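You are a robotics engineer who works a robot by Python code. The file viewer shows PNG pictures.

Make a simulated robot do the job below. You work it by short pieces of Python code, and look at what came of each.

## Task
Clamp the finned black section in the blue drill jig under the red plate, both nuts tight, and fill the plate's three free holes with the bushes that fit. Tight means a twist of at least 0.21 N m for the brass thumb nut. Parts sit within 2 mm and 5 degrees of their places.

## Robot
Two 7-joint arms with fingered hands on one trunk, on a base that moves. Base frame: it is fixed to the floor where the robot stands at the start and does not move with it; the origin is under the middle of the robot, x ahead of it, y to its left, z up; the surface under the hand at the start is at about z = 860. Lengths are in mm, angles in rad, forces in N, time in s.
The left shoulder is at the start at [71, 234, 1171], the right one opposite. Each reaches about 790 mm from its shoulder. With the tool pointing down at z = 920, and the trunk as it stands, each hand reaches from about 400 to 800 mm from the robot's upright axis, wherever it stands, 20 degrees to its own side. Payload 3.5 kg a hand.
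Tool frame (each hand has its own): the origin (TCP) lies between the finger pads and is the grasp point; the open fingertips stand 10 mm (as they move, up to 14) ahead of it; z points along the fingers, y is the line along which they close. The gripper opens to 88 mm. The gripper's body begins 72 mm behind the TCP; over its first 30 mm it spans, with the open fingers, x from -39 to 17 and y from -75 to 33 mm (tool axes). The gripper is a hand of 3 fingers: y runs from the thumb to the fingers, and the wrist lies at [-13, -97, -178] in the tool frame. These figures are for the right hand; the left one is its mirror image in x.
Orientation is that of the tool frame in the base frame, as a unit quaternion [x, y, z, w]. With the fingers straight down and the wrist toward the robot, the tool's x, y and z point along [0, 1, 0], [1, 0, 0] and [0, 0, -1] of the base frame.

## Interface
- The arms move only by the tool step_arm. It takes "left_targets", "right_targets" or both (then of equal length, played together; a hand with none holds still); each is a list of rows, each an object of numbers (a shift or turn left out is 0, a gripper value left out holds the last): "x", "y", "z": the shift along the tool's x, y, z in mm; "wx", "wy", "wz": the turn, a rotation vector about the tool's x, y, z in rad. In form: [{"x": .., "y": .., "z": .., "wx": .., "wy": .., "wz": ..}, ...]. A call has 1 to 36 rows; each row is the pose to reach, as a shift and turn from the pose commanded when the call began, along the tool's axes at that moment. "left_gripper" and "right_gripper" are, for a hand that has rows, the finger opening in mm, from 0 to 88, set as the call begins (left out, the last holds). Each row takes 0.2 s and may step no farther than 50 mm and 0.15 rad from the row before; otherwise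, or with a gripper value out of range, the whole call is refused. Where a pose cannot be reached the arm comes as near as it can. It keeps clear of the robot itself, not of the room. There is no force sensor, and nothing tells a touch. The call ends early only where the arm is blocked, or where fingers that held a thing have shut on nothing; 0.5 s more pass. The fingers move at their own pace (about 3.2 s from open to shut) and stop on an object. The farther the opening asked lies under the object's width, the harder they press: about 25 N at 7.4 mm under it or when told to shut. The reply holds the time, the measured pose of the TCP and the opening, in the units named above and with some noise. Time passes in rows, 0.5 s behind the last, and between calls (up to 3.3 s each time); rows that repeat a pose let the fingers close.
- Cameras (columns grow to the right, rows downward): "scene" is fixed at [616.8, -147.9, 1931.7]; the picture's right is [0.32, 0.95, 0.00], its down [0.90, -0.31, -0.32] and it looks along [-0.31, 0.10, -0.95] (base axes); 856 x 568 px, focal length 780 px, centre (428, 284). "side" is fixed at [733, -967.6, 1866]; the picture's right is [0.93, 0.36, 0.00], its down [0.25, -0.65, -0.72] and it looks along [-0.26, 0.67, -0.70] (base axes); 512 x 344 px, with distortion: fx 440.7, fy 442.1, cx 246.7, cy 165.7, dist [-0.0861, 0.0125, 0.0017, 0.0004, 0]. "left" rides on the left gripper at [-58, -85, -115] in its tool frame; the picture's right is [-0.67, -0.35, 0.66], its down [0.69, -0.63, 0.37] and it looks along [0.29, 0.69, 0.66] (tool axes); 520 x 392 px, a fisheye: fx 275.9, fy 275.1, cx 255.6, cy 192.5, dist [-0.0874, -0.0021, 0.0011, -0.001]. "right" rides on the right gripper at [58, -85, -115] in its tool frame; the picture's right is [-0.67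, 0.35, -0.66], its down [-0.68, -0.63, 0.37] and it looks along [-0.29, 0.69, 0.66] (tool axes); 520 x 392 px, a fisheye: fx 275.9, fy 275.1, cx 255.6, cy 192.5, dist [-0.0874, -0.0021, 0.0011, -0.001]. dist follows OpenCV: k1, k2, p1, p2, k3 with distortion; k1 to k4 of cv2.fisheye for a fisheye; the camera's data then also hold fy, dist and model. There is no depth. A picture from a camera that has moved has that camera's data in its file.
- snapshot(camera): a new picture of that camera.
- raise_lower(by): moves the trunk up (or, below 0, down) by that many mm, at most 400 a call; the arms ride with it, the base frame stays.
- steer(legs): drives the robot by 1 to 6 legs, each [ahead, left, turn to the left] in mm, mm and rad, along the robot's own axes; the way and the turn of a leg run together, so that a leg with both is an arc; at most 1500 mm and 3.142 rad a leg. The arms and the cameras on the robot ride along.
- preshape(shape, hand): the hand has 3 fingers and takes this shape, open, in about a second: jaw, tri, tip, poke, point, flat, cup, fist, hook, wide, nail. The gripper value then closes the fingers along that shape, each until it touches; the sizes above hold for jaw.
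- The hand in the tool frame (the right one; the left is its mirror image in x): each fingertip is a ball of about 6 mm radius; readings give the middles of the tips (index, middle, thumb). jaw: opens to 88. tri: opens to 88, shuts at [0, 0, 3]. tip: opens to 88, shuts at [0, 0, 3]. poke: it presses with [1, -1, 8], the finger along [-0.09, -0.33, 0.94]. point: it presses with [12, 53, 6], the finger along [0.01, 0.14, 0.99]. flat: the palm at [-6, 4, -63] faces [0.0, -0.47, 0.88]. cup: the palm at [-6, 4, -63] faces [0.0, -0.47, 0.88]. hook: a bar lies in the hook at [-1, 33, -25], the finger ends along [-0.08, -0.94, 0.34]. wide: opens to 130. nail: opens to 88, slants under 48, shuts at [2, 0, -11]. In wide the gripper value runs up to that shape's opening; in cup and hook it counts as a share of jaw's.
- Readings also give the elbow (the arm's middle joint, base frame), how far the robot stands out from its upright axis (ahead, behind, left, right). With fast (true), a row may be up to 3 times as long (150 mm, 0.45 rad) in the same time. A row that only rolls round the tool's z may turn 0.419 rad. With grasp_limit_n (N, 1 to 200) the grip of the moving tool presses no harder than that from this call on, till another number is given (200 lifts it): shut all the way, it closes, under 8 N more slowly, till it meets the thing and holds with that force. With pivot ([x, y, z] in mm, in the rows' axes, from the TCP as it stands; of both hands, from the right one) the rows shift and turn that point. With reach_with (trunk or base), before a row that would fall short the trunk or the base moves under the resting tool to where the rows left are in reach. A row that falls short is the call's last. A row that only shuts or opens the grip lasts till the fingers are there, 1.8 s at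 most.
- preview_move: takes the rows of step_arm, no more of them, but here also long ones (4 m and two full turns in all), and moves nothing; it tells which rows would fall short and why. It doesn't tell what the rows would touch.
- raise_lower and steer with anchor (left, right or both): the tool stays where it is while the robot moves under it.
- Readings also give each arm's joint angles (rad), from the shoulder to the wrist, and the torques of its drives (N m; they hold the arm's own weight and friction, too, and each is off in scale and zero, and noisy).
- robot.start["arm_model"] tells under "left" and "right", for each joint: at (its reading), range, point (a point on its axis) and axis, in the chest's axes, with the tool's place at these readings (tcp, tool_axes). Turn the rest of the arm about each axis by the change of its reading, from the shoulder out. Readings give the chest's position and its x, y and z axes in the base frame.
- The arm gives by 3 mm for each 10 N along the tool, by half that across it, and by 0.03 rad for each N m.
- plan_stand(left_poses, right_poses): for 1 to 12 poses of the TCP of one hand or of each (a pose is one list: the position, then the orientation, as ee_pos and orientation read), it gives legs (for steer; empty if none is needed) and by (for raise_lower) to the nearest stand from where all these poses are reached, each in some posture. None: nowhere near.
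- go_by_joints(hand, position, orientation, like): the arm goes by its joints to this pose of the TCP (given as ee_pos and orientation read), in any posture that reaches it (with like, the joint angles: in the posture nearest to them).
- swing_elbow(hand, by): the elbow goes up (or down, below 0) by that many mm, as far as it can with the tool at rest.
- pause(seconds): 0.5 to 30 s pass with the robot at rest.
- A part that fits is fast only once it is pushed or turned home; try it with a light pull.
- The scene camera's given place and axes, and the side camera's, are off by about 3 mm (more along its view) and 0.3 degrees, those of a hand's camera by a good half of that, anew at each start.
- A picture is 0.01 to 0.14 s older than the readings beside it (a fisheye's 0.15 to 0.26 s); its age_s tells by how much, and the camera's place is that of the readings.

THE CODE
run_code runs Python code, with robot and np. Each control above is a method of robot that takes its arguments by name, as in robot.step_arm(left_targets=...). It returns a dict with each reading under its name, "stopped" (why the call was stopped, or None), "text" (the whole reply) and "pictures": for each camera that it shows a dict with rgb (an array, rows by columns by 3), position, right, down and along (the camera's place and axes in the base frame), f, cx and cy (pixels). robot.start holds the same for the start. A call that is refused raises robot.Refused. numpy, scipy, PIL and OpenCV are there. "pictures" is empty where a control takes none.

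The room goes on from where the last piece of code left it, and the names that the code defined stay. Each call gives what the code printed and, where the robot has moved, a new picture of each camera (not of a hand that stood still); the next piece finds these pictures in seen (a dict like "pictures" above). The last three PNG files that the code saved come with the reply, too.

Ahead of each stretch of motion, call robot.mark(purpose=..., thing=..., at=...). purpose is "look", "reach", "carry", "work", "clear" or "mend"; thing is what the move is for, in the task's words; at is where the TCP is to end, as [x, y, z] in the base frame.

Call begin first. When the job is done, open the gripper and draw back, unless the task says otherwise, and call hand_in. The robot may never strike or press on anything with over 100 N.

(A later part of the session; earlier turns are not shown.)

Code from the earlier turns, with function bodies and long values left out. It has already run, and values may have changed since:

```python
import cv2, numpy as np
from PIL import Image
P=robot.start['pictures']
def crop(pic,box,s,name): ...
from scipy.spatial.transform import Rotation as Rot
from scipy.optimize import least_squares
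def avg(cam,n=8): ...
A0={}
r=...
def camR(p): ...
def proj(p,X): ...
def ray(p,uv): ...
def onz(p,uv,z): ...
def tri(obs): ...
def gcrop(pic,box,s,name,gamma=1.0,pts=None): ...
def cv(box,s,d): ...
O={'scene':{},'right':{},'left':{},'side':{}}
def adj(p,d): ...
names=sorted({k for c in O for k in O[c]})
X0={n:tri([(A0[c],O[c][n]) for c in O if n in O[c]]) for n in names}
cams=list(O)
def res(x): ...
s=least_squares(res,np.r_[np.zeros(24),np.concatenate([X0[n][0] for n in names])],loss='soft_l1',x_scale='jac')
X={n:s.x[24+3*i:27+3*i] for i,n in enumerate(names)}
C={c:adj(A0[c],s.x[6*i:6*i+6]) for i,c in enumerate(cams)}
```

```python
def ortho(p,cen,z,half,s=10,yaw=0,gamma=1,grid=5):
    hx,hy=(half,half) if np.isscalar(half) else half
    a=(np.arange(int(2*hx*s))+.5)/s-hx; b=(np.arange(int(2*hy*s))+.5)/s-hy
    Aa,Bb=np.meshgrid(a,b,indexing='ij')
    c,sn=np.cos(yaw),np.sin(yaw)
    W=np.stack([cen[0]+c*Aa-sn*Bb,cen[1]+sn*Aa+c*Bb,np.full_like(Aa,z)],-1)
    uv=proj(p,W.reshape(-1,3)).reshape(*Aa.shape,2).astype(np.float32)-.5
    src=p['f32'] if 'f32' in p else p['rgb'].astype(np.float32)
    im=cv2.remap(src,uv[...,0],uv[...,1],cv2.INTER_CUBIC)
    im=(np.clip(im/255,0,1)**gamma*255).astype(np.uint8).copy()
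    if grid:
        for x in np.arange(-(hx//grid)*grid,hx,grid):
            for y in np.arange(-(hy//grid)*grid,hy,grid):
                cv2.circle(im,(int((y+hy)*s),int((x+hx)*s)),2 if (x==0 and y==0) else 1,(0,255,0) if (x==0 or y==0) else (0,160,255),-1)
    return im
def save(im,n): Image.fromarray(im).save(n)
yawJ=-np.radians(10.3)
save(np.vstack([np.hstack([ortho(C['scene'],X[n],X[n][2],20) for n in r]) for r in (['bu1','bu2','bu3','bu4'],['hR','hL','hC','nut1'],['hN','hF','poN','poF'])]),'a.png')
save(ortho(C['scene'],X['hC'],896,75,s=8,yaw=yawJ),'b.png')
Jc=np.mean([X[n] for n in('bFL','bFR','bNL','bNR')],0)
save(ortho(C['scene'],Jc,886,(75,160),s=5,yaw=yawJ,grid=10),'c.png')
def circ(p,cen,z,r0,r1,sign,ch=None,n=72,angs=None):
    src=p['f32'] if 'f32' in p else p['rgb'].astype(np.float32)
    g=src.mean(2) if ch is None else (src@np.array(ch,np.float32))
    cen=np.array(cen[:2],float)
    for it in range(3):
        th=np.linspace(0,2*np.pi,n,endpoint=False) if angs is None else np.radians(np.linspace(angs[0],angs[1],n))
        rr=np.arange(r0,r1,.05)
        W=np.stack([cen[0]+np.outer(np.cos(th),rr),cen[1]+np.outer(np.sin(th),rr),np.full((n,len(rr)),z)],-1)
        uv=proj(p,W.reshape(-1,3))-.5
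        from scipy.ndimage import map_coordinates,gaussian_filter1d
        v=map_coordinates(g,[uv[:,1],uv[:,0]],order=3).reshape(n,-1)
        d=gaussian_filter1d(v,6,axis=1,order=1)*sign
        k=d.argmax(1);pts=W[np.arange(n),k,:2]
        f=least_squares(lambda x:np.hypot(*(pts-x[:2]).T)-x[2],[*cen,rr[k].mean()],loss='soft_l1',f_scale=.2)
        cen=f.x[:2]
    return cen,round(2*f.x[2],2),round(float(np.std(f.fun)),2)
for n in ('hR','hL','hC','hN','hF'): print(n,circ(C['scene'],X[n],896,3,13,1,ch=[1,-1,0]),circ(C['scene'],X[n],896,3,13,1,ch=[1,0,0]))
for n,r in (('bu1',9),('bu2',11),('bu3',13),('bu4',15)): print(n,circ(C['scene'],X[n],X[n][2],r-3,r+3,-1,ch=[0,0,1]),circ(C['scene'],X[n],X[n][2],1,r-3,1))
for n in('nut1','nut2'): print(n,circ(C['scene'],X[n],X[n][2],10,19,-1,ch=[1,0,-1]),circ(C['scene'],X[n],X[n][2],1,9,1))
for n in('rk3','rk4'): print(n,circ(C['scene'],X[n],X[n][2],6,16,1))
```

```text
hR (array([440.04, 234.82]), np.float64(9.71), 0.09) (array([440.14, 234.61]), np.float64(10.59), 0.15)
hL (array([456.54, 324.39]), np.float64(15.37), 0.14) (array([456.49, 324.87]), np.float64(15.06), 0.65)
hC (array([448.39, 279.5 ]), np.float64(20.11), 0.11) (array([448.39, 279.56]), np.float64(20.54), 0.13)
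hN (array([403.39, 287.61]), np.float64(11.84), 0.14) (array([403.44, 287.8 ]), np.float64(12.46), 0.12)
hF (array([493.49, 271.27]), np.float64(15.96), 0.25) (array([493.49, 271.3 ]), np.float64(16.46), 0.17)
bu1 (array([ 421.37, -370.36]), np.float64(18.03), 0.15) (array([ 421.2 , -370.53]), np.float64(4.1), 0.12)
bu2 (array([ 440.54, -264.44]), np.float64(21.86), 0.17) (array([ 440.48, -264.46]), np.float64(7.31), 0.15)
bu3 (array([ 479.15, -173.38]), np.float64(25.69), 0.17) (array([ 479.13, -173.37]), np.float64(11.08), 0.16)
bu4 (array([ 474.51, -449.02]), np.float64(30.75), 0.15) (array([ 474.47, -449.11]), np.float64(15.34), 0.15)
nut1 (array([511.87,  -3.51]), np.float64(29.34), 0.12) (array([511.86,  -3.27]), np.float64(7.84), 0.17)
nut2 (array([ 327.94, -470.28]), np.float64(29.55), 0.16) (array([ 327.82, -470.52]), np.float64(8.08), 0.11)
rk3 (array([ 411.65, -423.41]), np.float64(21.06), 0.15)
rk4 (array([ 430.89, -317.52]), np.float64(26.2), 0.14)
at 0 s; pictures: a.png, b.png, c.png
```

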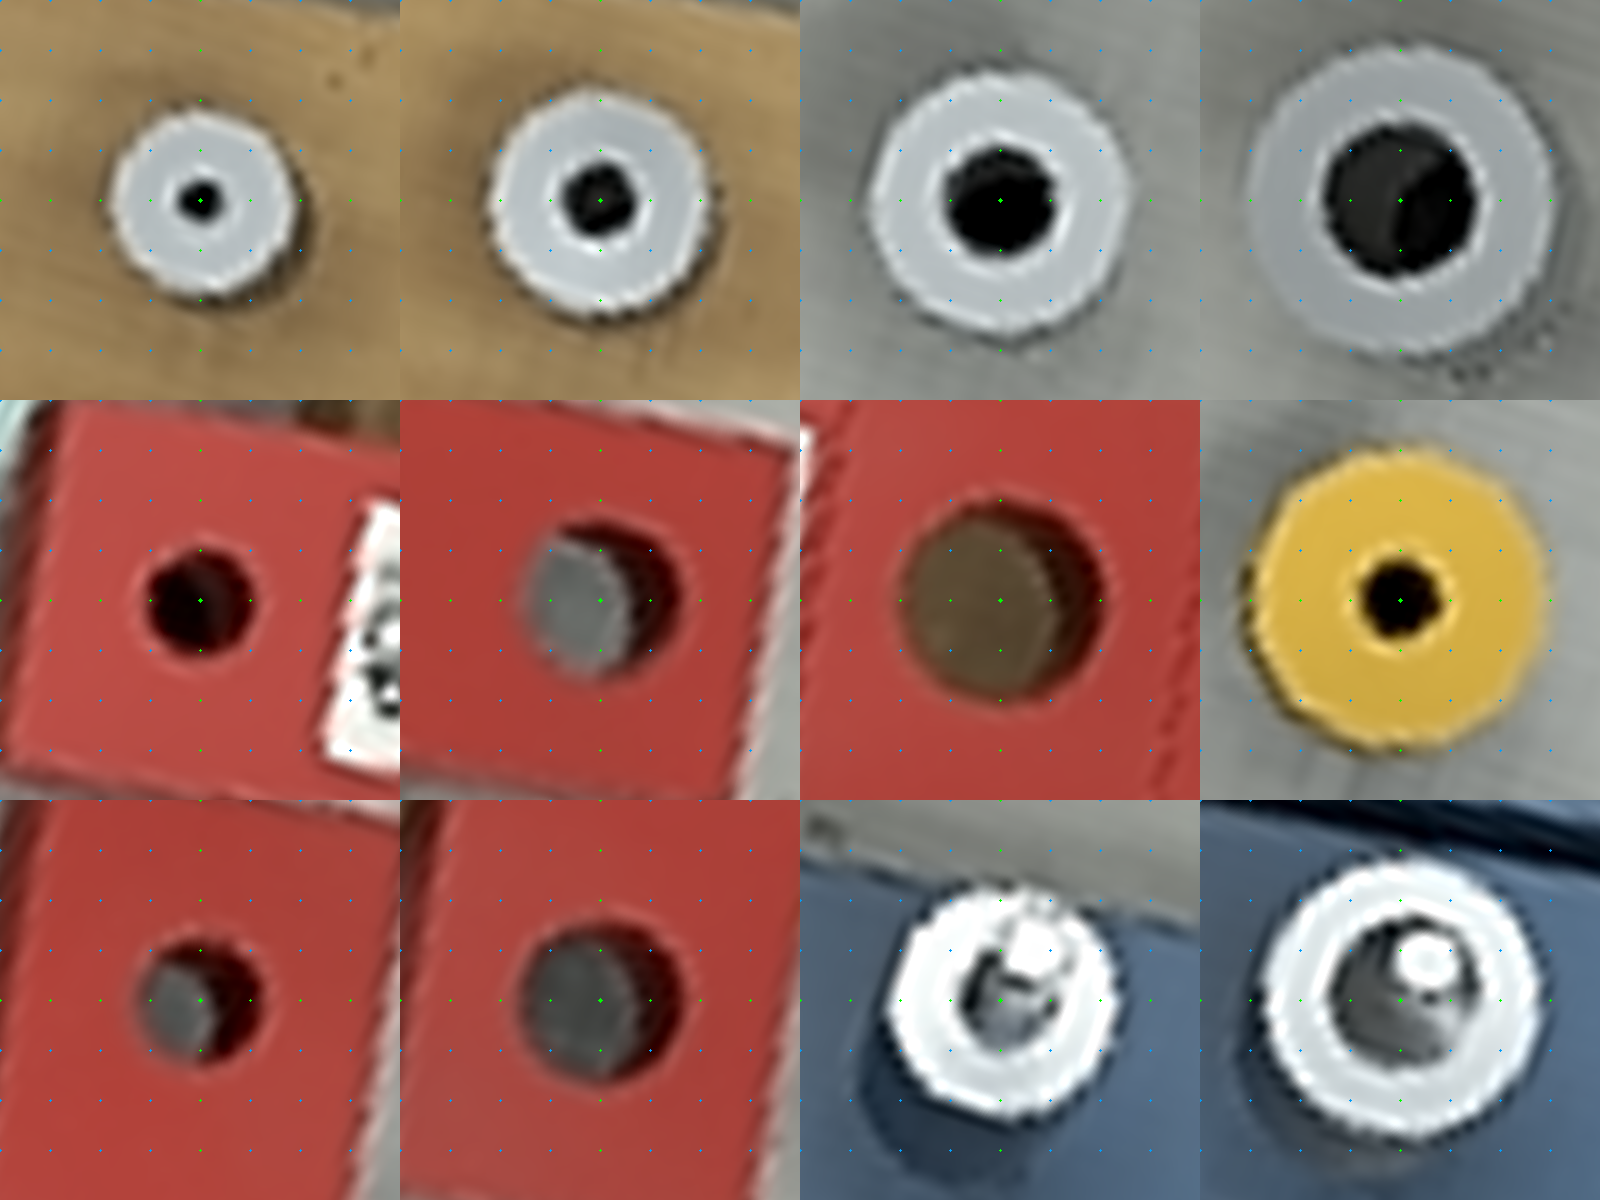

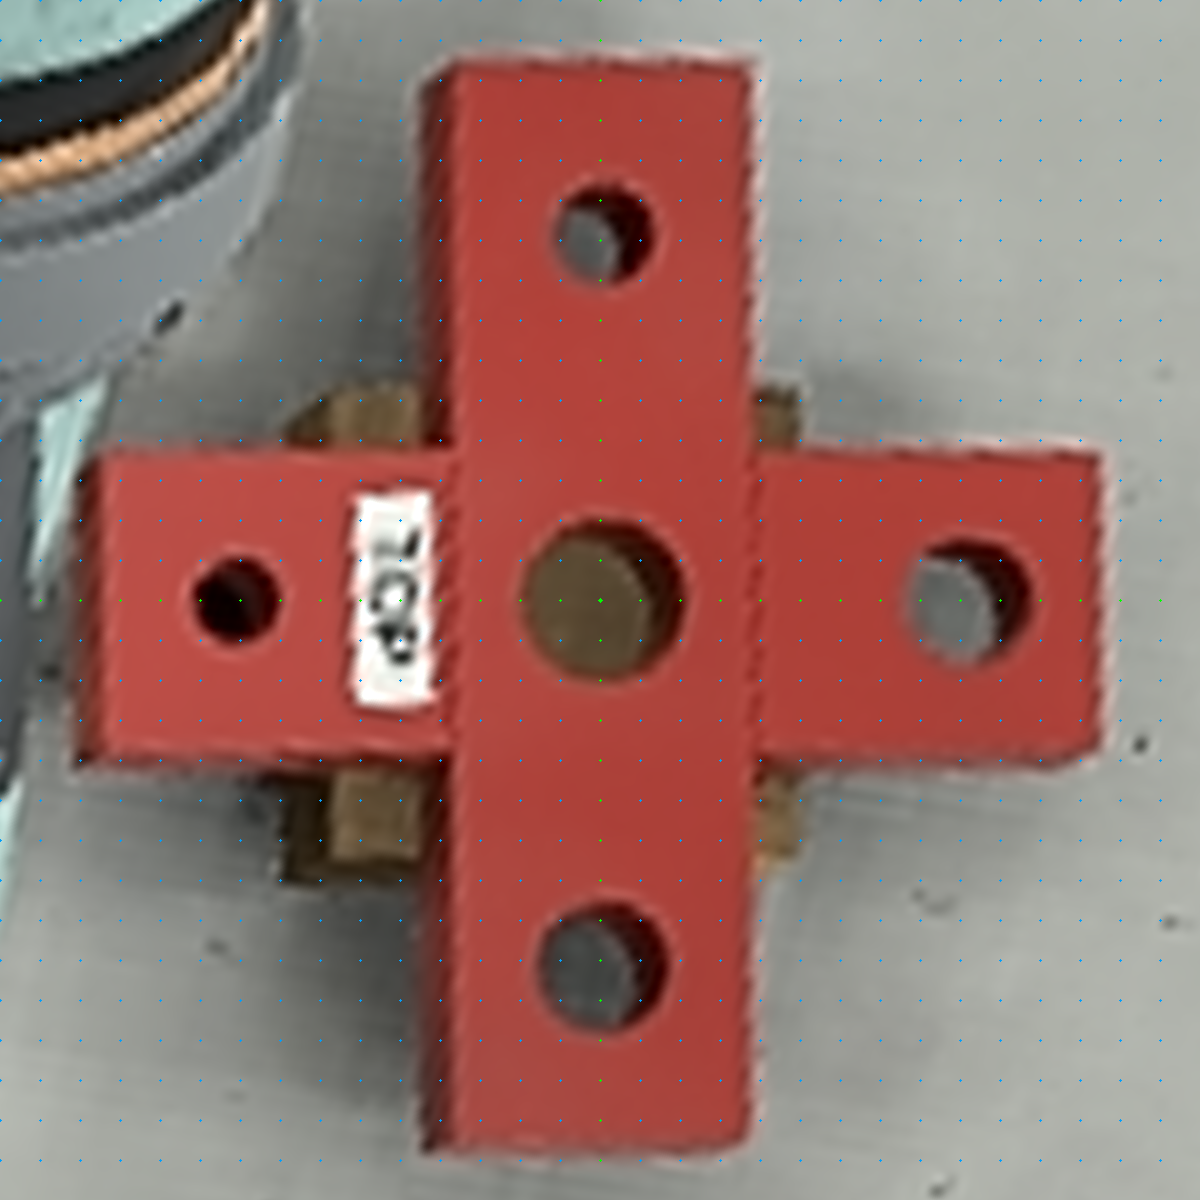

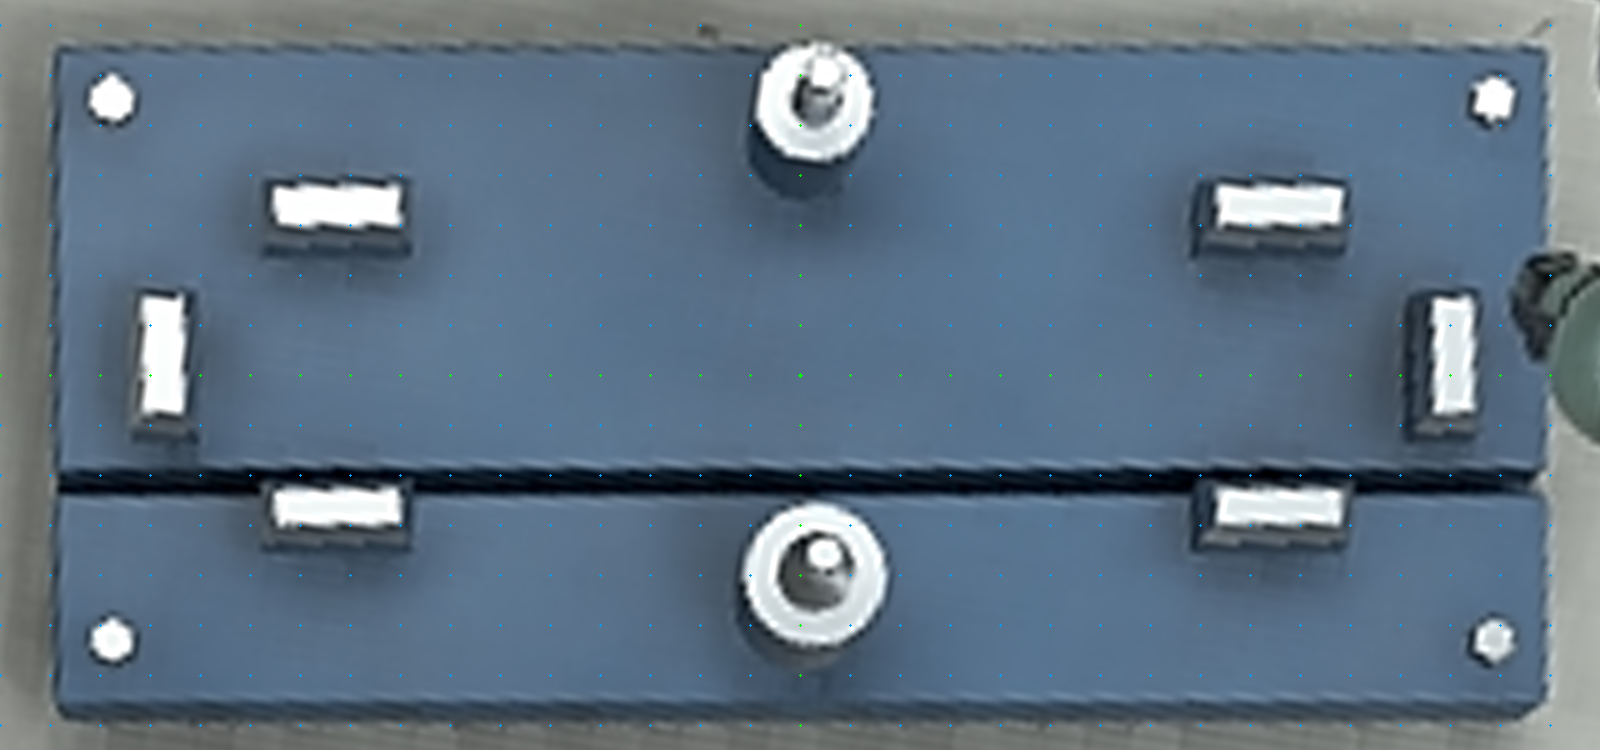

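```python
S=dict(robot.start)
R0=np.array([[0,1,0],[1,0,0],[0,0,-1.]]).T
def Ry(deg): return Rot.from_euler('z',deg,degrees=True).as_matrix()@R0
def pose(h,s=None):
    s=s or S
    return np.array(s[h+'_ee_pos'],float),Rot.from_quat(s[h+'_orientation']).as_matrix()
CMD={h:pose(h) for h in('left','right')}
def rows_for(h,poses,frm=None):
    p0,Rr=frm or CMD[h];out=[]
    for p,R in poses:
        d=Rr.T@(np.array(p,float)-p0);w=Rot.from_matrix(Rr.T@R).as_rotvec()
        out.append(dict(x=float(d[0]),y=float(d[1]),z=float(d[2]),wx=float(w[0]),wy=float(w[1]),wz=float(w[2])))
    return out
def prev(h,poses,**k):
    r=robot.preview_move(**{h+'_targets':rows_for(h,poses)},**k);return r
Sc=np.mean([X[n] for n in('sFL','sFR','sNL','sNR')],0);print(Sc,Jc)
for h in('left','right'):
  for sg in(1,-1):
    ps=[([*Sc[:2],960],Ry(-10.3)),([*Sc[:2],900],Ry(-10.3)),([*Sc[:2],1000],Ry(-10.3))]
    for t in np.linspace(0,1,13)[1:]:
        ps.append(([*(Sc[:2]*(1-t)+Jc[:2]*t),1000],Ry(-10.3+sg*180*t)))
    ps.append(([*Jc[:2],906],Ry(169.7)))
    r=prev(h,ps);print(h,sg,r['text'])
print(r.keys())
```

```text
[580.98 -47.92 909.97] [394.65 -14.24 890.87]
left 1 left hand would fall short: row 9, 10, 11, 12, 13, 14, 15, 16 (row 9: the arm would meet the robot's body; short by 14.0 mm and 0.244 rad; another posture of the arm reaches the last pose; with reach_with the robot looks for a place from which the rows are in reach)
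left fingertips at the last pose, as now bent (base frame): [[346.0, 0.0, 906.0], [342.0, -13.0, 905.0], [442.0, -22.0, 907.0]]
left -1 left hand would fall short: row 14, 15, 16 (row 14: joint 5 at its end (1 is at the shoulder); short by 11.0 mm and 0.175 rad; another posture of the arm reaches the last pose; with reach_with the robot looks for a place from which the rows are in reach)
left fingertips at the last pose, as now bent (base frame): [[346.0, 0.0, 906.0], [342.0, -13.0, 905.0], [442.0, -22.0, 907.0]]
right 1 right hand would fall short: row 15 (row 15: joint 5 at its end (1 is at the shoulder); short by 5.0 mm and 0.07 rad; another posture of the arm reaches the last pose; with reach_with the robot looks for a place from which the rows are in reach)
right fingertips at the last pose, as now bent (base frame): [[344.0, -10.0, 905.0], [346.0, 4.0, 904.0], [443.0, -23.0, 906.0]]
right -1 right hand would fall short: row 6, 7, 8, 9, 10, 11, 12, 13, 14, 15 (row 6: the arm would meet the other arm; short by 19.0 mm and 0.314 rad; another posture of the arm reaches the last pose; with reach_with the robot looks for a place from which the rows are in reach)
right fingertips at the last pose, as now bent (base frame): [[344.0, -10.0, 905.0], [346.0, 4.0, 904.0], [443.0, -23.0, 906.0]]
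dict_keys(['stopped', 'text', 'right hand would fall short', 'right fingertips at the last pose, as now bent (base frame)', 'pictures'])
at 0 s; pictures: scene, side
```

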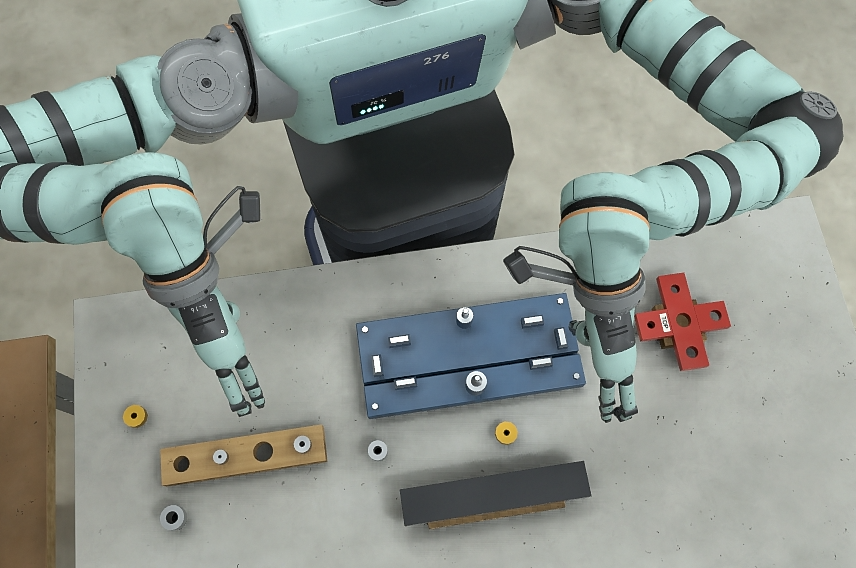

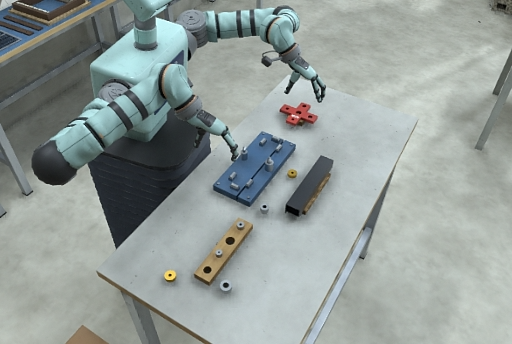

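```python
AM=robot.start['arm_model']
def rotm(a,t):
    K=np.array([[0,-a[2],a[1]],[a[2],0,-a[0]],[-a[1],a[0],0]]);return np.eye(3)+np.sin(t)*K+(1-np.cos(t))*K@K
def fk(h,q,ch=None):
    m=AM[h];cp,cA=ch or (np.array(S['chest position']),np.array(S['chest axes']).T)
    R=cA.copy();t=cp.copy();pts=[];axs=[]
    for i in range(7):
        a=np.array(m['axis'][i]);a=a/np.linalg.norm(a);p=np.array(m['point'][i])
        pts.append(R@p+t);axs.append(R@a)
        Ri=rotm(a,q[i]-m['at'][i]);t=t+R@(p-Ri@p);R=R@Ri
    return R@np.array(m['tcp'])+t,R@np.array(m['tool_axes']).T,np.array(pts),np.array(axs)
def jac(h,q,ch=None):
    p,R,pts,axs=fk(h,q,ch);return np.vstack([np.cross(axs,p-pts).T/1000,axs.T])
for h in('left','right'):
    f=fk(h,S[h+'_joint angles']);print(f[0],S[h+'_ee_pos']);print(f[2])
def ik(h,p,R,q0,ch=None,it=150):
    rg=np.array(AM[h]['range']);q=np.array(q0,float);mid=rg.mean(1);hw=(rg[:,1]-rg[:,0])/2
    for i in range(it):
        pp,RR,pts,axs=fk(h,q,ch);e=np.r_[(np.array(p)-pp)/1000,Rot.from_matrix(R@RR.T).as_rotvec()]
        J=np.vstack([np.cross(axs,pp-pts).T/1000,axs.T]);Ji=J.T@np.linalg.inv(J@J.T+1e-5*np.eye(6))
        g=-((q-mid)/hw)**7*0.3*(i<it-10)
        dq=Ji@e+(np.eye(7)-Ji@J)@g;dq*=min(1,.2/(np.abs(dq).max()+1e-9));q=np.clip(q+dq,rg[:,0],rg[:,1])
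    return q,np.linalg.norm(e[:3])*1000,np.minimum(q-rg[:,0],rg[:,1]-q).min(),pts[3]
for dz in(0,60,120,180):
    ch=(np.array(S['chest position'])+[0,0,dz],np.array(S['chest axes']).T);print('dz',dz)
    q=S['right_joint angles']
    for p,y in (([581,-48,900],-10),([500,-48,990],50),([440,-20,990],110),([395,-14,980],170),([395,-14,905],170)):
        q,e,m,el=ik('right',p,Ry(y),q,ch);print(p,y,q,round(e,1),round(m,2),el)
```

```text
[ 501.44   73.66 1119.97] [504.9, 73.6, 1117.8]
[[  48.78  172.2  1153.02]
 [  71.    233.49 1170.11]
 [ 150.64  275.81 1175.98]
 [ 348.3   350.54 1200.3 ]
 [ 385.3   269.21 1235.06]
 [ 404.35   86.14 1297.7 ]
 [ 437.57   86.21 1253.85]]
[ 378.53 -270.19 1155.99] [381.8, -270.5, 1155.2]
[[  48.72 -173.8  1153.06]
 [  69.32 -237.11 1163.9 ]
 [  82.98 -323.72 1185.6 ]
 [ 137.56 -518.16 1252.59]
 [ 196.62 -452.37 1289.85]
 [ 281.47 -282.99 1333.62]
 [ 314.62 -283.   1289.8 ]]
dz 0
[581, -48, 900] -10 [ 1.32  0.54 -1.14  1.52  1.2  -1.77  1.95] 0.0 0.94 [ 353.31 -299.85 1080.44]
[500, -48, 990] 50 [ 1.34  0.88 -1.01  1.88  1.6  -1.31  0.78] 0.0 0.63 [ 328.74 -389.12 1129.65]
[440, -20, 990] 110 [ 1.22  0.63 -0.76  1.67  2.26 -1.76 -0.2 ] 0.0 0.61 [ 340.72 -337.27 1075.59]
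[395, -14, 980] 170 [ 1.54  0.54 -1.18  1.47  2.85 -2.13 -0.94] 0.0 0.01 [ 369.46 -277.58 1144.75]
[395, -14, 905] 170 [ 1.39  0.47 -1.19  1.42  2.66 -2.07 -1.04] 0.0 0.2 [ 361.43 -273.73 1093.26]
dz 60
[581, -48, 900] -10 [ 1.12  0.43 -1.01  1.43  0.95 -1.72  1.82] 0.0 0.83 [ 329.73 -286.44 1077.87]
[500, -48, 990] 50 [ 1.18  0.82 -0.99  1.86  1.45 -1.27  0.73] 0.0 0.65 [ 319.23 -385.99 1140.92]
[440, -20, 990] 110 [ 1.11  0.6  -0.8   1.65  2.13 -1.69 -0.31] 0.0 0.73 [ 327.05 -337.03 1100.87]
[395, -14, 980] 170 [ 1.42  0.49 -1.19  1.44  2.7  -2.08 -1.02] 0.0 0.16 [ 363.67 -275.02 1163.54]
[395, -14, 905] 170 [ 1.27  0.41 -1.18  1.33  2.51 -2.05 -1.13] 0.0 0.35 [ 349.22 -265.51 1112.71]
dz 120
[581, -48, 900] -10 [ 1.01  0.34 -0.98  1.3   0.76 -1.57  1.72] 0.0 0.74 [ 309.69 -271.17 1102.65]
[500, -48, 990] 50 [ 1.07  0.76 -1.03  1.8   1.3  -1.17  0.66] 0.0 0.72 [ 308.19 -381.59 1166.87]
[440, -20, 990] 110 [ 1.01  0.55 -0.83  1.59  2.02 -1.63 -0.44] 0.0 0.85 [ 311.58 -332.33 1129.06]
[395, -14, 980] 170 [ 1.3   0.42 -1.18  1.36  2.55 -2.06 -1.1 ] 0.0 0.31 [ 352.76 -268.07 1182.71]
[395, -14, 905] 170 [ 1.15  0.32 -1.16  1.2   2.36 -2.05 -1.24] 0.0 0.5 [ 332.04 -250.94 1134.44]
dz 180
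[581, -48, 900] -10 [ 0.96  0.27 -1.02  1.11  0.61 -1.36  1.67] 0.0 0.67 [ 298.18 -252.57 1145.62]
[500, -48, 990] 50 [ 1.02  0.72 -1.13  1.7   1.18 -1.    0.6 ] 0.0 0.82 [ 301.66 -374.78 1206.69]
[440, -20, 990] 110 [ 0.93  0.5  -0.85  1.48  1.92 -1.55 -0.58] 0.0 0.9 [ 296.15 -322.99 1161.77]
[395, -14, 980] 170 [ 1.18  0.34 -1.16  1.24  2.4  -2.05 -1.21] 0.0 0.46 [ 336.77 -255.32 1203.66]
[395, -14, 905] 170 [ 1.05  0.2  -1.1   0.99  2.19 -2.04 -1.39] 0.0 0.61 [ 310.92 -226.51 1161.64]
at 0 s; pictures: none, as the robot has not moved
```

```python
print(tri([(C['scene'],np.array([340+358/4,270+1037/4])),(C['side'],np.array([270+500/14,145+945/14]))]))
print(tri([(C['scene'],np.array([340+900/4,270+947/4])),(C['side'],np.array([270+850/14,145+405/14]))]))
ch=(np.array(S['chest position'])+[0,0,90],np.array(S['chest axes']).T)
q=S['left_joint angles']
for p,y in (([448,279,950],35),([448,279,894],35),([395,-14,960],-55),([395,-14,926],-55),([448,279,894],-55),([395,-14,926],-145)):
    q,e,m,el=ik('left',p,Ry(y),q,ch);print('L',p,y,q,round(e,1),round(m,2),el)
for p in([349,-6,945],[440,-22,945],[327,-470,875]):
  q=S['right_joint angles']
  for y in(-60,-30,0,60,120,170):
    q,e,m,el=ik('right',p,Ry(y),q,ch);print('R',p,y,q,round(e,1),round(m,2),el)
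save(np.vstack([ortho(C[c],Sc,910,(40,140),s=5,yaw=yawJ,grid=10,gamma=.7) for c in('scene','left','right')]),'a.png')
```

```text
(array([ 594.79, -140.86,  874.41]), [array([-0.02, -0.05]), array([0.02, 0.  ])])
(array([626.01,  34.55, 879.14]), [array([0.19, 0.35]), array([-0.15, -0.02])])
L [448, 279, 950] 35 [ 0.62  1.03 -0.71  2.18  1.18 -2.13  2.32] 0.0 0.33 [ 199.6   470.57 1109.62]
L [448, 279, 894] 35 [ 0.28  0.54 -0.32  2.06  0.7  -2.08  1.78] 0.0 0.45 [129.63 380.52 986.37]
L [395, -14, 960] -55 [ 0.9   0.58 -0.96  2.08  1.16 -1.51  0.92] 0.0 0.43 [ 287.47  345.61 1073.95]
L [395, -14, 926] -55 [ 0.88  0.59 -1.04  2.03  1.06 -1.39  0.88] 0.0 0.48 [ 280.86  349.12 1067.99]
L [448, 279, 894] -55 [ 0.56  1.26 -0.78  1.83  1.72 -0.82 -0.27] 0.0 0.69 [ 167.5   507.1  1156.12]
L [395, -14, 926] -145 [ 1.1   0.38 -0.99  1.41  2.24 -1.88 -0.83] 0.0 0.62 [ 327.12  273.3  1099.97]
R [349, -6, 945] -60 [ 2.6  -0.27 -2.37  1.81  2.51 -0.86  3.  ] 0.0 0.0 [ 222.18   -0.34 1392.71]
R [349, -6, 945] -30 [ 2.66 -0.26 -2.36  2.02  1.78 -0.65  3.  ] 5.6 0.0 [ 215.83   -2.73 1405.17]
R [349, -6, 945] 0 [ 1.11  0.46 -1.36  2.22  1.31 -2.39  2.68] 0.0 0.3 [ 324.04 -296.1  1101.35]
R [349, -6, 945] 60 [ 1.08  0.78 -1.28  2.23  1.05 -1.24  1.04] 0.0 0.28 [ 306.19 -383.2  1134.69]
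R [349, -6, 945] 120 [ 1.07  0.66 -1.1   1.87  1.99 -1.38 -0.46] 0.0 0.65 [ 314.06 -354.82 1120.09]
R [349, -6, 945] 170 [ 1.27  0.45 -1.22  1.55  2.48 -1.93 -1.03] 0.0 0.39 [ 348.49 -279.41 1145.32]
R [440, -22, 945] -60 [ 2.31 -0.04 -2.41  1.6   2.31 -1.11  2.98] 0.0 0.02 [ 301.77  -66.92 1370.51]
R [440, -22, 945] -30 [ 1.78  0.42 -1.85  1.85  1.61 -1.79  3.  ] 0.7 0.0 [ 373.01 -224.93 1278.59]
R [440, -22, 945] 0 [ 1.06  0.53 -1.16  2.    1.1  -2.06  2.18] 0.0 0.51 [ 315.91 -319.73 1098.74]
R [440, -22, 945] 60 [ 1.12  0.79 -1.19  1.94  1.26 -1.07  0.66] 0.0 0.57 [ 311.24 -383.58 1146.14]
R [440, -22, 945] 120 [ 1.02  0.5  -0.82  1.48  2.1  -1.75 -0.6 ] 0.0 0.76 [ 313.8  -316.86 1093.91]
R [440, -22, 945] 170 [ 1.32  0.35 -1.14  1.11  2.58 -2.2  -1.19] 0.0 0.28 [ 354.73 -245.78 1153.77]
R [327, -470, 875] -60 [-0.22  0.75  0.09  2.15  0.73 -1.86  1.87] 0.0 0.36 [ -13.4  -448.76 1031.81]
R [327, -470, 875] -30 [-0.38  0.92  0.15  2.13  0.76 -1.28  1.26] 0.0 0.38 [ -45.01 -480.31 1082.05]
R [327, -470, 875] 0 [-0.47  1.09  0.17  2.01  1.1  -0.83  0.49] 0.0 0.5 [ -45.17 -507.06 1131.12]
R [327, -470, 875] 60 [-0.15  0.9   0.32  1.63  2.05 -1.67 -0.79] 0.0 0.81 [  13.24 -482.48 1064.11]
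R [327, -470, 875] 120 [ 0.24  1.22 -0.32  1.37  2.49 -2.04 -1.47] 0.0 0.37 [ 112.66 -517.29 1134.69]
R [327, -470, 875] 170 [ 0.73  1.37 -1.08  1.48  2.42 -2.03 -2.07] 0.0 0.44 [ 178.41 -514.55 1195.49]
at 0 s; pictures: a.png
```

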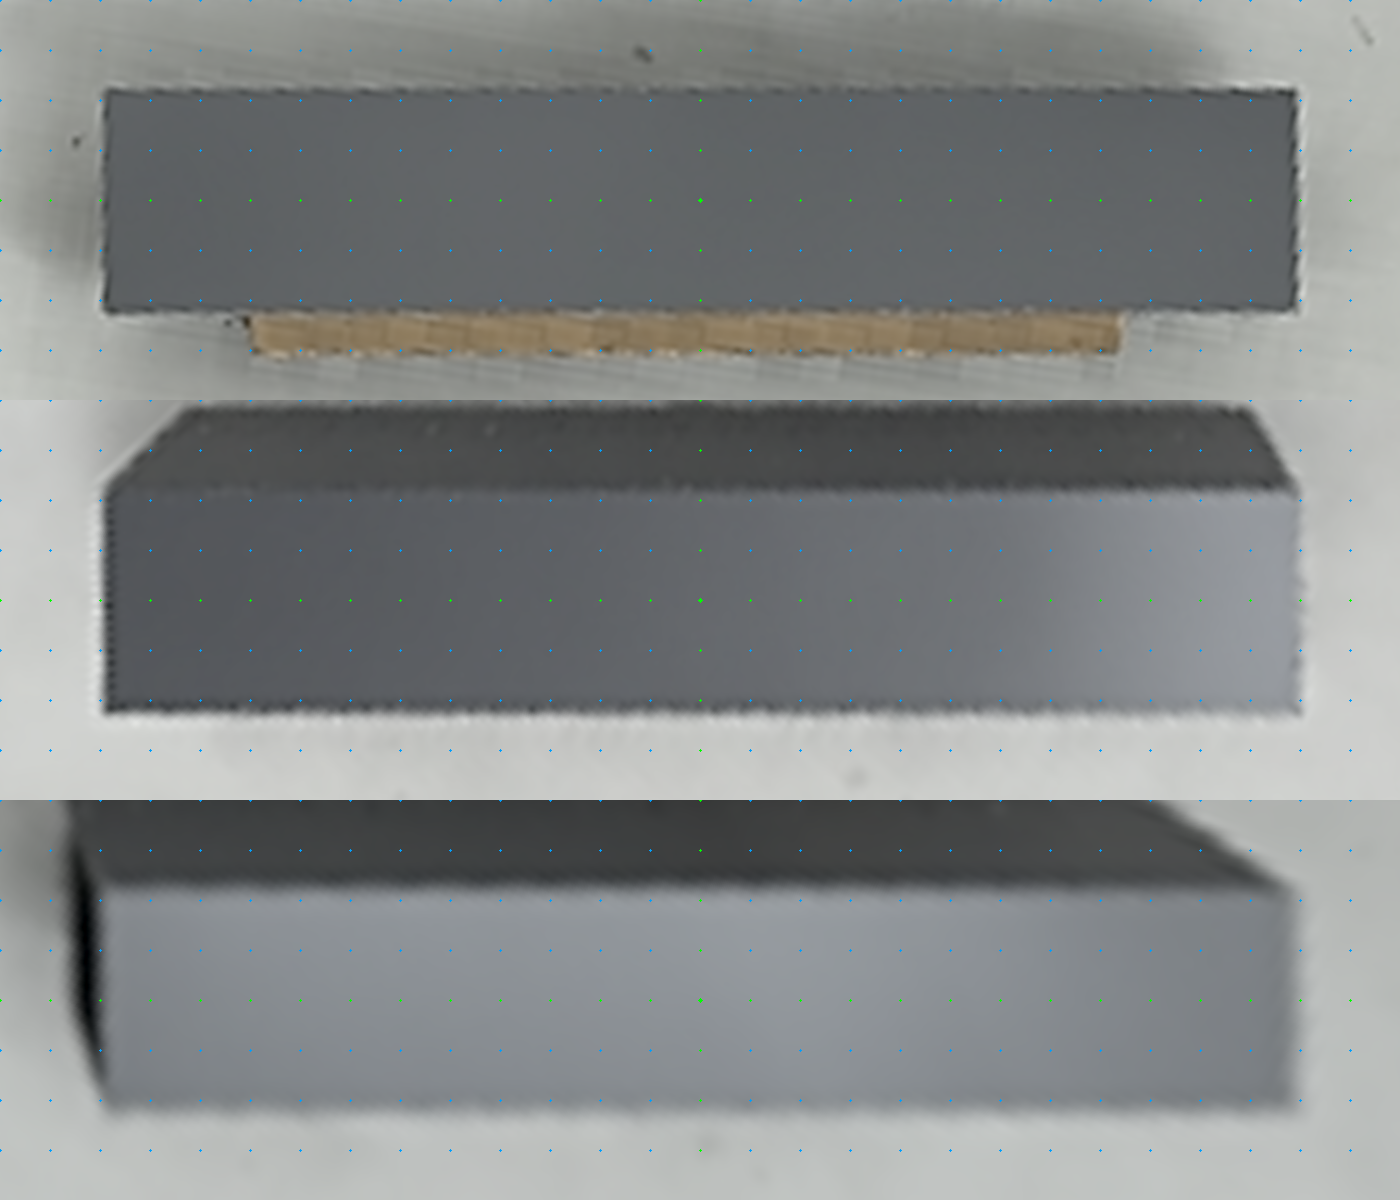

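```python
from scipy.ndimage import gaussian_filter1d,map_coordinates
from scipy.spatial.transform import Slerp
U=np.array([np.sin(np.radians(10.3)),np.cos(np.radians(10.3)),0]);V=np.array([U[1],-U[0],0]);Z=np.array([0,0,1.])
LOG=[]
def upd(r,show=('left','right')):
    global S
    S={**S,**r};LOG.append({k:v for k,v in r.items() if k!='pictures'})
    if r.get('stopped'): print('STOPPED',r['stopped']);print(r['text'])
    for h in show:
        p,R=pose(h);print('t',S['time'],h,p,'err',p-CMD[h][0],'rot err deg',np.degrees(Rot.from_matrix(R@CMD[h][1].T).as_rotvec()),'open',S[h+'_opening'],'q',S[h+'_joint angles'],'tq',S[h+'_joint torques'])
def dense(h,wps,v,w,blend,frm=None):
    ps=[frm or CMD[h]]+[(np.array(x[0],float),x[1]) for x in wps]
    T=[0]
    for a,b,x in zip(ps[:-1],ps[1:],wps):
        vv=x[2] if len(x)>2 else v
        T.append(T[-1]+max(np.linalg.norm(b[0]-a[0])/vv,Rot.from_matrix(a[1].T@b[1]).magnitude()/w,1e-3))
    pad=2.5*blend
    t=np.arange(-pad,T[-1]+pad+.02,.02);tc=np.clip(t,0,T[-1])
    Pp=np.stack([np.interp(tc,T,[p[0][i] for p in ps]) for i in range(3)],1)
    Q=Slerp(T,Rot.from_matrix([p[1] for p in ps]))(tc).as_quat()
    for i in range(1,len(Q)):
        if Q[i]@Q[i-1]<0:Q[i]*=-1
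    if blend>0:
        Pp=gaussian_filter1d(Pp,blend/.02,axis=0,mode='nearest',truncate=2.5);Q=gaussian_filter1d(Q,blend/.02,axis=0,mode='nearest',truncate=2.5)
    return Pp,Q,T[-1]+2*pad,ps[-1]
def plan(wd,v=35,w=.12,blend=.6,n=None):
    D={h:dense(h,wps,v,w,blend) for h,wps in wd.items()}
    n=n or int(np.ceil(max(d[2] for d in D.values())));out={}
    for h,(Pp,Q,T,last) in D.items():
        idx=np.round(np.linspace(0,len(Pp)-1,n+1)[1:]).astype(int)
        out[h]=[(Pp[i],Rot.from_quat(Q[i]).as_matrix()) for i in idx];out[h][-1]=last
    return out
def play(pl,show=True,**k):
    n=len(next(iter(pl.values())))
    for a in range(0,n,36):
        r=robot.step_arm(**{h+'_targets':rows_for(h,ps[a:a+36]) for h,ps in pl.items()},**k)
        for h,ps in pl.items(): CMD[h]=ps[a:a+36][-1]
        upd(r,list(pl) if show else [])
        if r.get('stopped'): break
    return r
def go(h,wps,v=35,w=.12,blend=.6,grip=None,hold=0,n=None,**k):
    pl=plan({h:wps},v,w,blend,n);pl[h]+=[pl[h][-1]]*hold
    if grip is not None:k[h+'_gripper']=grip
    return play(pl,**k)
def grip(h,g,n=1,**k):
    r=play({h:[CMD[h]]*n},**{h+'_gripper':g},**k);print(S[h+'_fingertips']);return r
def mark(p,t,at): robot.mark(purpose=p,thing=t,at=[float(a) for a in at])
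Gs=Sc-22*U;Gs[2]=900
mark('reach','finned black section',Gs)
r=robot.raise_lower(by=90,anchor='both');upd(r);print(r['text'])
```

```text
t 2.0 left [ 505.    73.7 1118.1] err [0.1 0.1 0.3] rot err deg [ 0.16  0.16 -0.  ] open 87.5 q [1.3, 0.723, -0.925, 1.881, 1.553, -2.053, 1.936] tq [13.88, 3.69, 5.89, 1.24, -0.21, -0.11, 0.03]
t 2.0 right [ 381.1 -270.1 1153.3] err [-0.7  0.4 -1.9] rot err deg [ 0.16  0.16 -0.  ] open 87.9 q [0.956, 1.639, -0.6, 2.436, 1.765, -1.592, 1.62] tq [5.65, 8.41, 5.16, -1.28, -0.27, -0.08, 0.03]
time: 2.0
left_ee_pos: [505.0, 73.7, 1118.1]
left_orientation: [0.707, 0.707, -0.001, -0.002]
left_opening: 87.5
left_shape: jaw
left_fingertips: [[-4.8, 49.0, 1.9], [9.2, 49.8, 2.7], [0.3, -50.1, 0.5]]
left_joint angles: [1.3, 0.723, -0.925, 1.881, 1.553, -2.053, 1.936]
left_joint torques: [13.88, 3.69, 5.89, 1.24, -0.21, -0.11, 0.03]
left_elbow: [320.6, 351.9, 1225.4]
right_ee_pos: [381.1, -270.1, 1153.3]
right_orientation: [0.706, 0.708, 0.0, -0.002]
right_opening: 87.9
right_shape: jaw
right_fingertips: [[5.3, 48.9, 2.4], [-8.6, 49.9, 3.1], [-0.1, -50.2, 1.0]]
right_joint angles: [0.956, 1.639, -0.6, 2.436, 1.765, -1.592, 1.62]
right_joint torques: [5.65, 8.41, 5.16, -1.28, -0.27, -0.08, 0.03]
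right_elbow: [126.0, -521.7, 1310.5]
trunk travel left (down, up): [-325.0, 130.0]
robot x, y, heading: [-1.5, 0.9, -0.001]
stands out: [568.0, 230.0, 416.0, 590.0]
chest position: [-13.5, -1.4, 1249.9]
chest axes: [[0.9988, 0.0, -0.0482], [0.0, 1.0, 0.0008], [0.0482, -0.0008, 0.9988]]
at 2 s; pictures: scene, side
```

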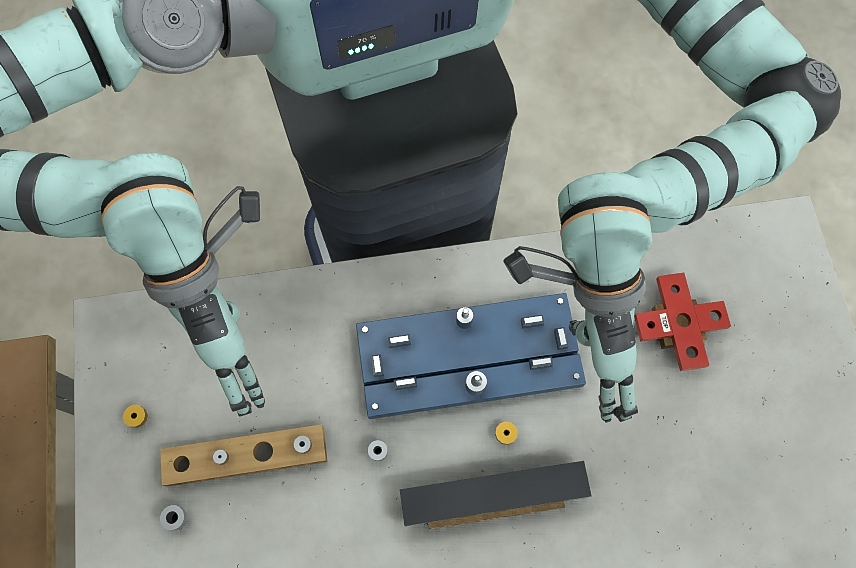

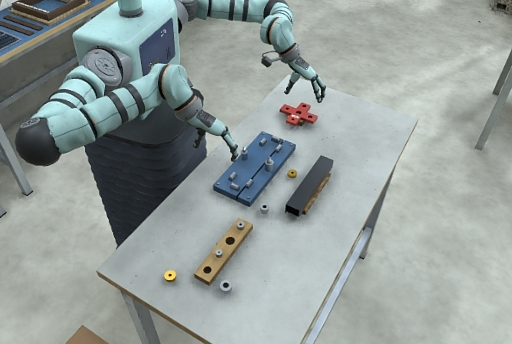

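```python
CMD={h:pose(h) for h in('left','right')}
Pc=np.array([448.4,279.5,896.])
Gj=Jc+22*U;Gj[2]=906
ps=[(Gs+50*Z,Ry(-10.3)),(Gs,Ry(-10.3)),(Gs+70*Z,Ry(-10.3))]
for t in np.linspace(0,1,13)[1:]: ps.append(([*(Gs[:2]*(1-t)+Gj[:2]*t),990],Ry(-10.3+180*t)))
ps.append((Gj,Ry(169.7)))
t1=prev('right',ps)['text'];print(t1)
t2=prev('left',[(Pc+70*Z,Ry(34.7)),(Pc,Ry(34.7)),(Pc+70*Z,Ry(34.7)),([395,-14,965],Ry(-55.3)),([395,-14,925],Ry(-55.3))])['text'];print(t2)
```

```text
every row is in reach
right fingertips at the last pose, as now bent (base frame): [[350.0, 11.0, 906.0], [351.0, 25.0, 905.0], [448.0, -2.0, 907.0]]
every row is in reach
left fingertips at the last pose, as now bent (base frame): [[418.0, -57.0, 925.0], [430.0, -50.0, 924.0], [365.0, 27.0, 926.0]]
at 2 s; pictures: scene, side
```

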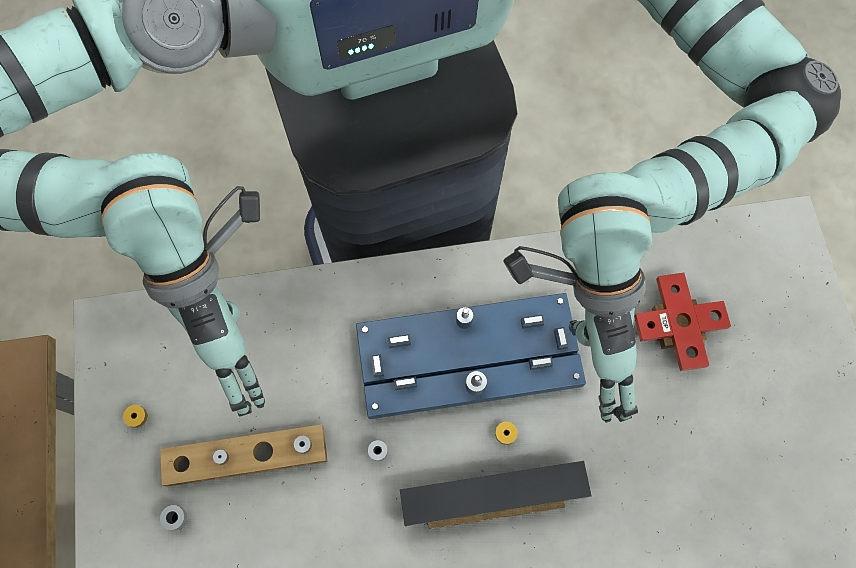

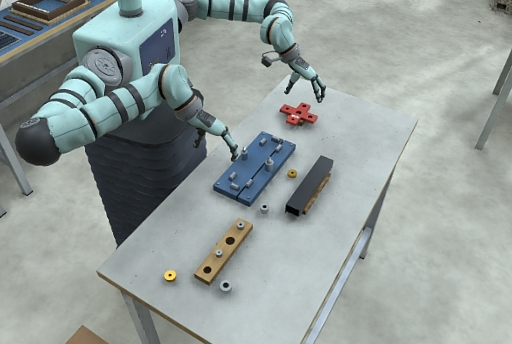

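```python
mark('reach','finned black section',Gs)
pl=plan({'right':[(Gs+90*Z,Ry(-10.3)),(Gs+45*Z,Ry(-10.3))],'left':[(Pc+100*Z,Ry(30)),(Pc+60*Z,Ry(34.7))]},v=38,blend=.8)
r=play(pl,right_gripper=64,left_gripper=78)
print(S['right_fingertips'],S['left_fingertips'],S['chest position'])
```

```text
t 5.8 right [577.4 -71.1 948.6] err [ 0.35 -1.54  3.6 ] rot err deg [-0.16  0.01  0.07] open 65.7 q [1.133, 0.501, -1.108, 1.419, 1.04, -1.627, 1.808] tq [11.2, 4.37, 5.71, 1.89, -0.28, -0.13, 0.05]
t 5.8 left [448.2 279.7 958.9] err [-0.2  0.2  2.9] rot err deg [-0.26 -0.25  0.02] open 78.9 q [0.791, 1.122, -0.983, 2.115, 1.206, -1.948, 2.358] tq [10.01, 5.69, 5.29, 1.82, -0.32, -0.11, -0.03]
[[5.0, 38.3, 4.6], [-9.2, 38.4, 2.6], [0.0, -38.9, 2.6]] [[-4.8, 41.0, 4.8], [9.2, 45.0, 2.7], [0.3, -45.7, 2.7]] [-12.6, 1.2, 1248.8]
at 6 s; pictures: scene, right, left, side
```

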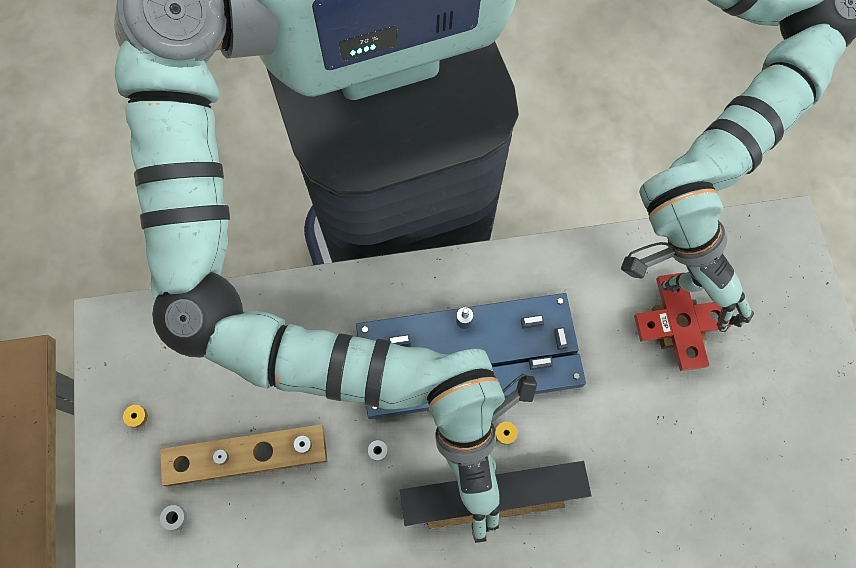

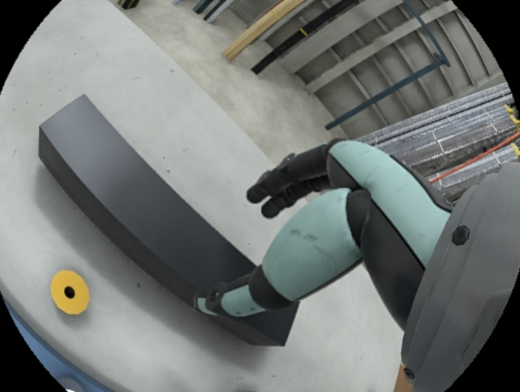

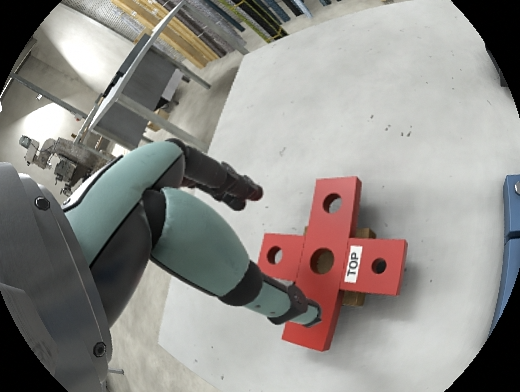

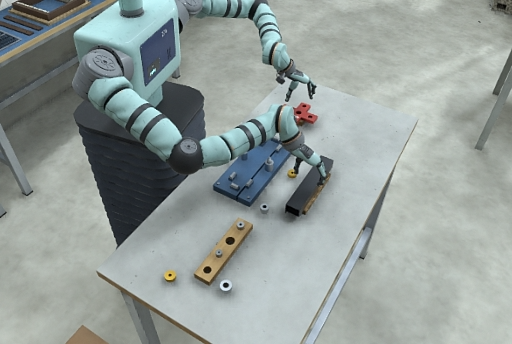

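```python
for h in('left','right'):
    print(h,r['pictures'][h]['position'],seen[h]['position'],seen[h]['age_s'])
A1={}
for c in('left','right'):
    A1[c],rr=avg(c,4);print(A1[c]['position'],A1[c]['sd'])
def hand_eye(h,s,pic):
    p,R=pose(h,s);return R.T@(pic['position']-p),R.T@camR(pic)
for h in('left','right'):
    for s_,pc in((robot.start,P[h]),(r,r['pictures'][h])):
        t_,R_=hand_eye(h,s_,pc);print(h,t_,np.degrees(Rot.from_matrix(R_).as_rotvec()))
save(ortho(A1['right'],Sc,910,(50,140),s=5,yaw=yawJ,grid=10,gamma=.7),'a.png')
save(ortho(A1['left'],Pc,896,75,s=7,yaw=yawJ),'b.png')
gcrop(A1['right'],(20,80,320,392),4,'c.png',.7)
for n in ('hR','hL','hC','hF'): print(n,circ(A1['left'],X[n],896,3,13,1,ch=[1,-.5,0]))
print(circ(A1['right'],X['nut1'],879,10,19,-1,ch=[1,0,-1]),circ(A1['right'],X['nut1'],879,1,9,1))
```

```text
Traceback (most recent call last):
  File "code12", line 3, in <module>
    print(h,r['pictures'][h]['position'],seen[h]['position'],seen[h]['age_s'])
            ~~~~~~~~~~~~~^^^
KeyError: 'left'
at 6 s; pictures: none, as the robot has not moved
```

```python
A1={}
for c in('left','right'):
    A1[c],rr=avg(c,4);print(A1[c]['position'],A1[c]['sd'],seen[c]['position'])
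def hand_eye(h,s,pic):
    p,R=pose(h,s);return R.T@(pic['position']-p),R.T@camR(pic)
for h in('left','right'):
    for s_,pc in((robot.start,P[h]),(S,A1[h])):
        t_,R_=hand_eye(h,s_,pc);print(h,t_,np.degrees(Rot.from_matrix(R_).as_rotvec()))
save(ortho(A1['right'],Sc,910,(50,140),s=5,yaw=yawJ,grid=10,gamma=.7),'a.png')
save(ortho(A1['left'],Pc,896,75,s=7,yaw=yawJ),'b.png')
gcrop(A1['right'],(20,80,320,392),4,'c.png',.7)
for n in ('hR','hL','hC','hF'): print(n,circ(A1['left'],X[n],896,3,13,1,ch=[1,-.5,0]))
print(circ(A1['right'],X['nut1'],879,10,19,-1,ch=[1,0,-1]),circ(A1['right'],X['nut1'],879,1,9,1))
```

```text
[ 408.7  185.3 1073.8] [0. 0. 0.] [ 408.7  185.3 1073.8]
[ 503.8    0.9 1063.6] [0. 0. 0.] [ 503.8    0.9 1063.6]
left [ -58.57  -84.67 -116.6 ] [ -41.66  -46.8  -130.82]
left [ -55.81  -86.12 -114.64] [ -41.55  -46.73 -130.78]
right [  58.24  -84.04 -115.3 ] [-41.62  46.78 130.83]
right [  57.46  -85.19 -115.18] [-41.4   47.06 130.9 ]
hR (array([438.34, 234.49]), np.float64(10.89), 0.06)
hL (array([454.78, 324.33]), np.float64(15.57), 0.37)
hC (array([446.45, 279.42]), np.float64(20.44), 0.14)
hF (array([491.24, 271.26]), np.float64(16.59), 0.15)
(array([510.77,  -0.98]), np.float64(29.33), 0.12) (array([510.78,  -0.91]), np.float64(8.09), 0.06)
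at 6 s; pictures: a.png, b.png, c.png
```

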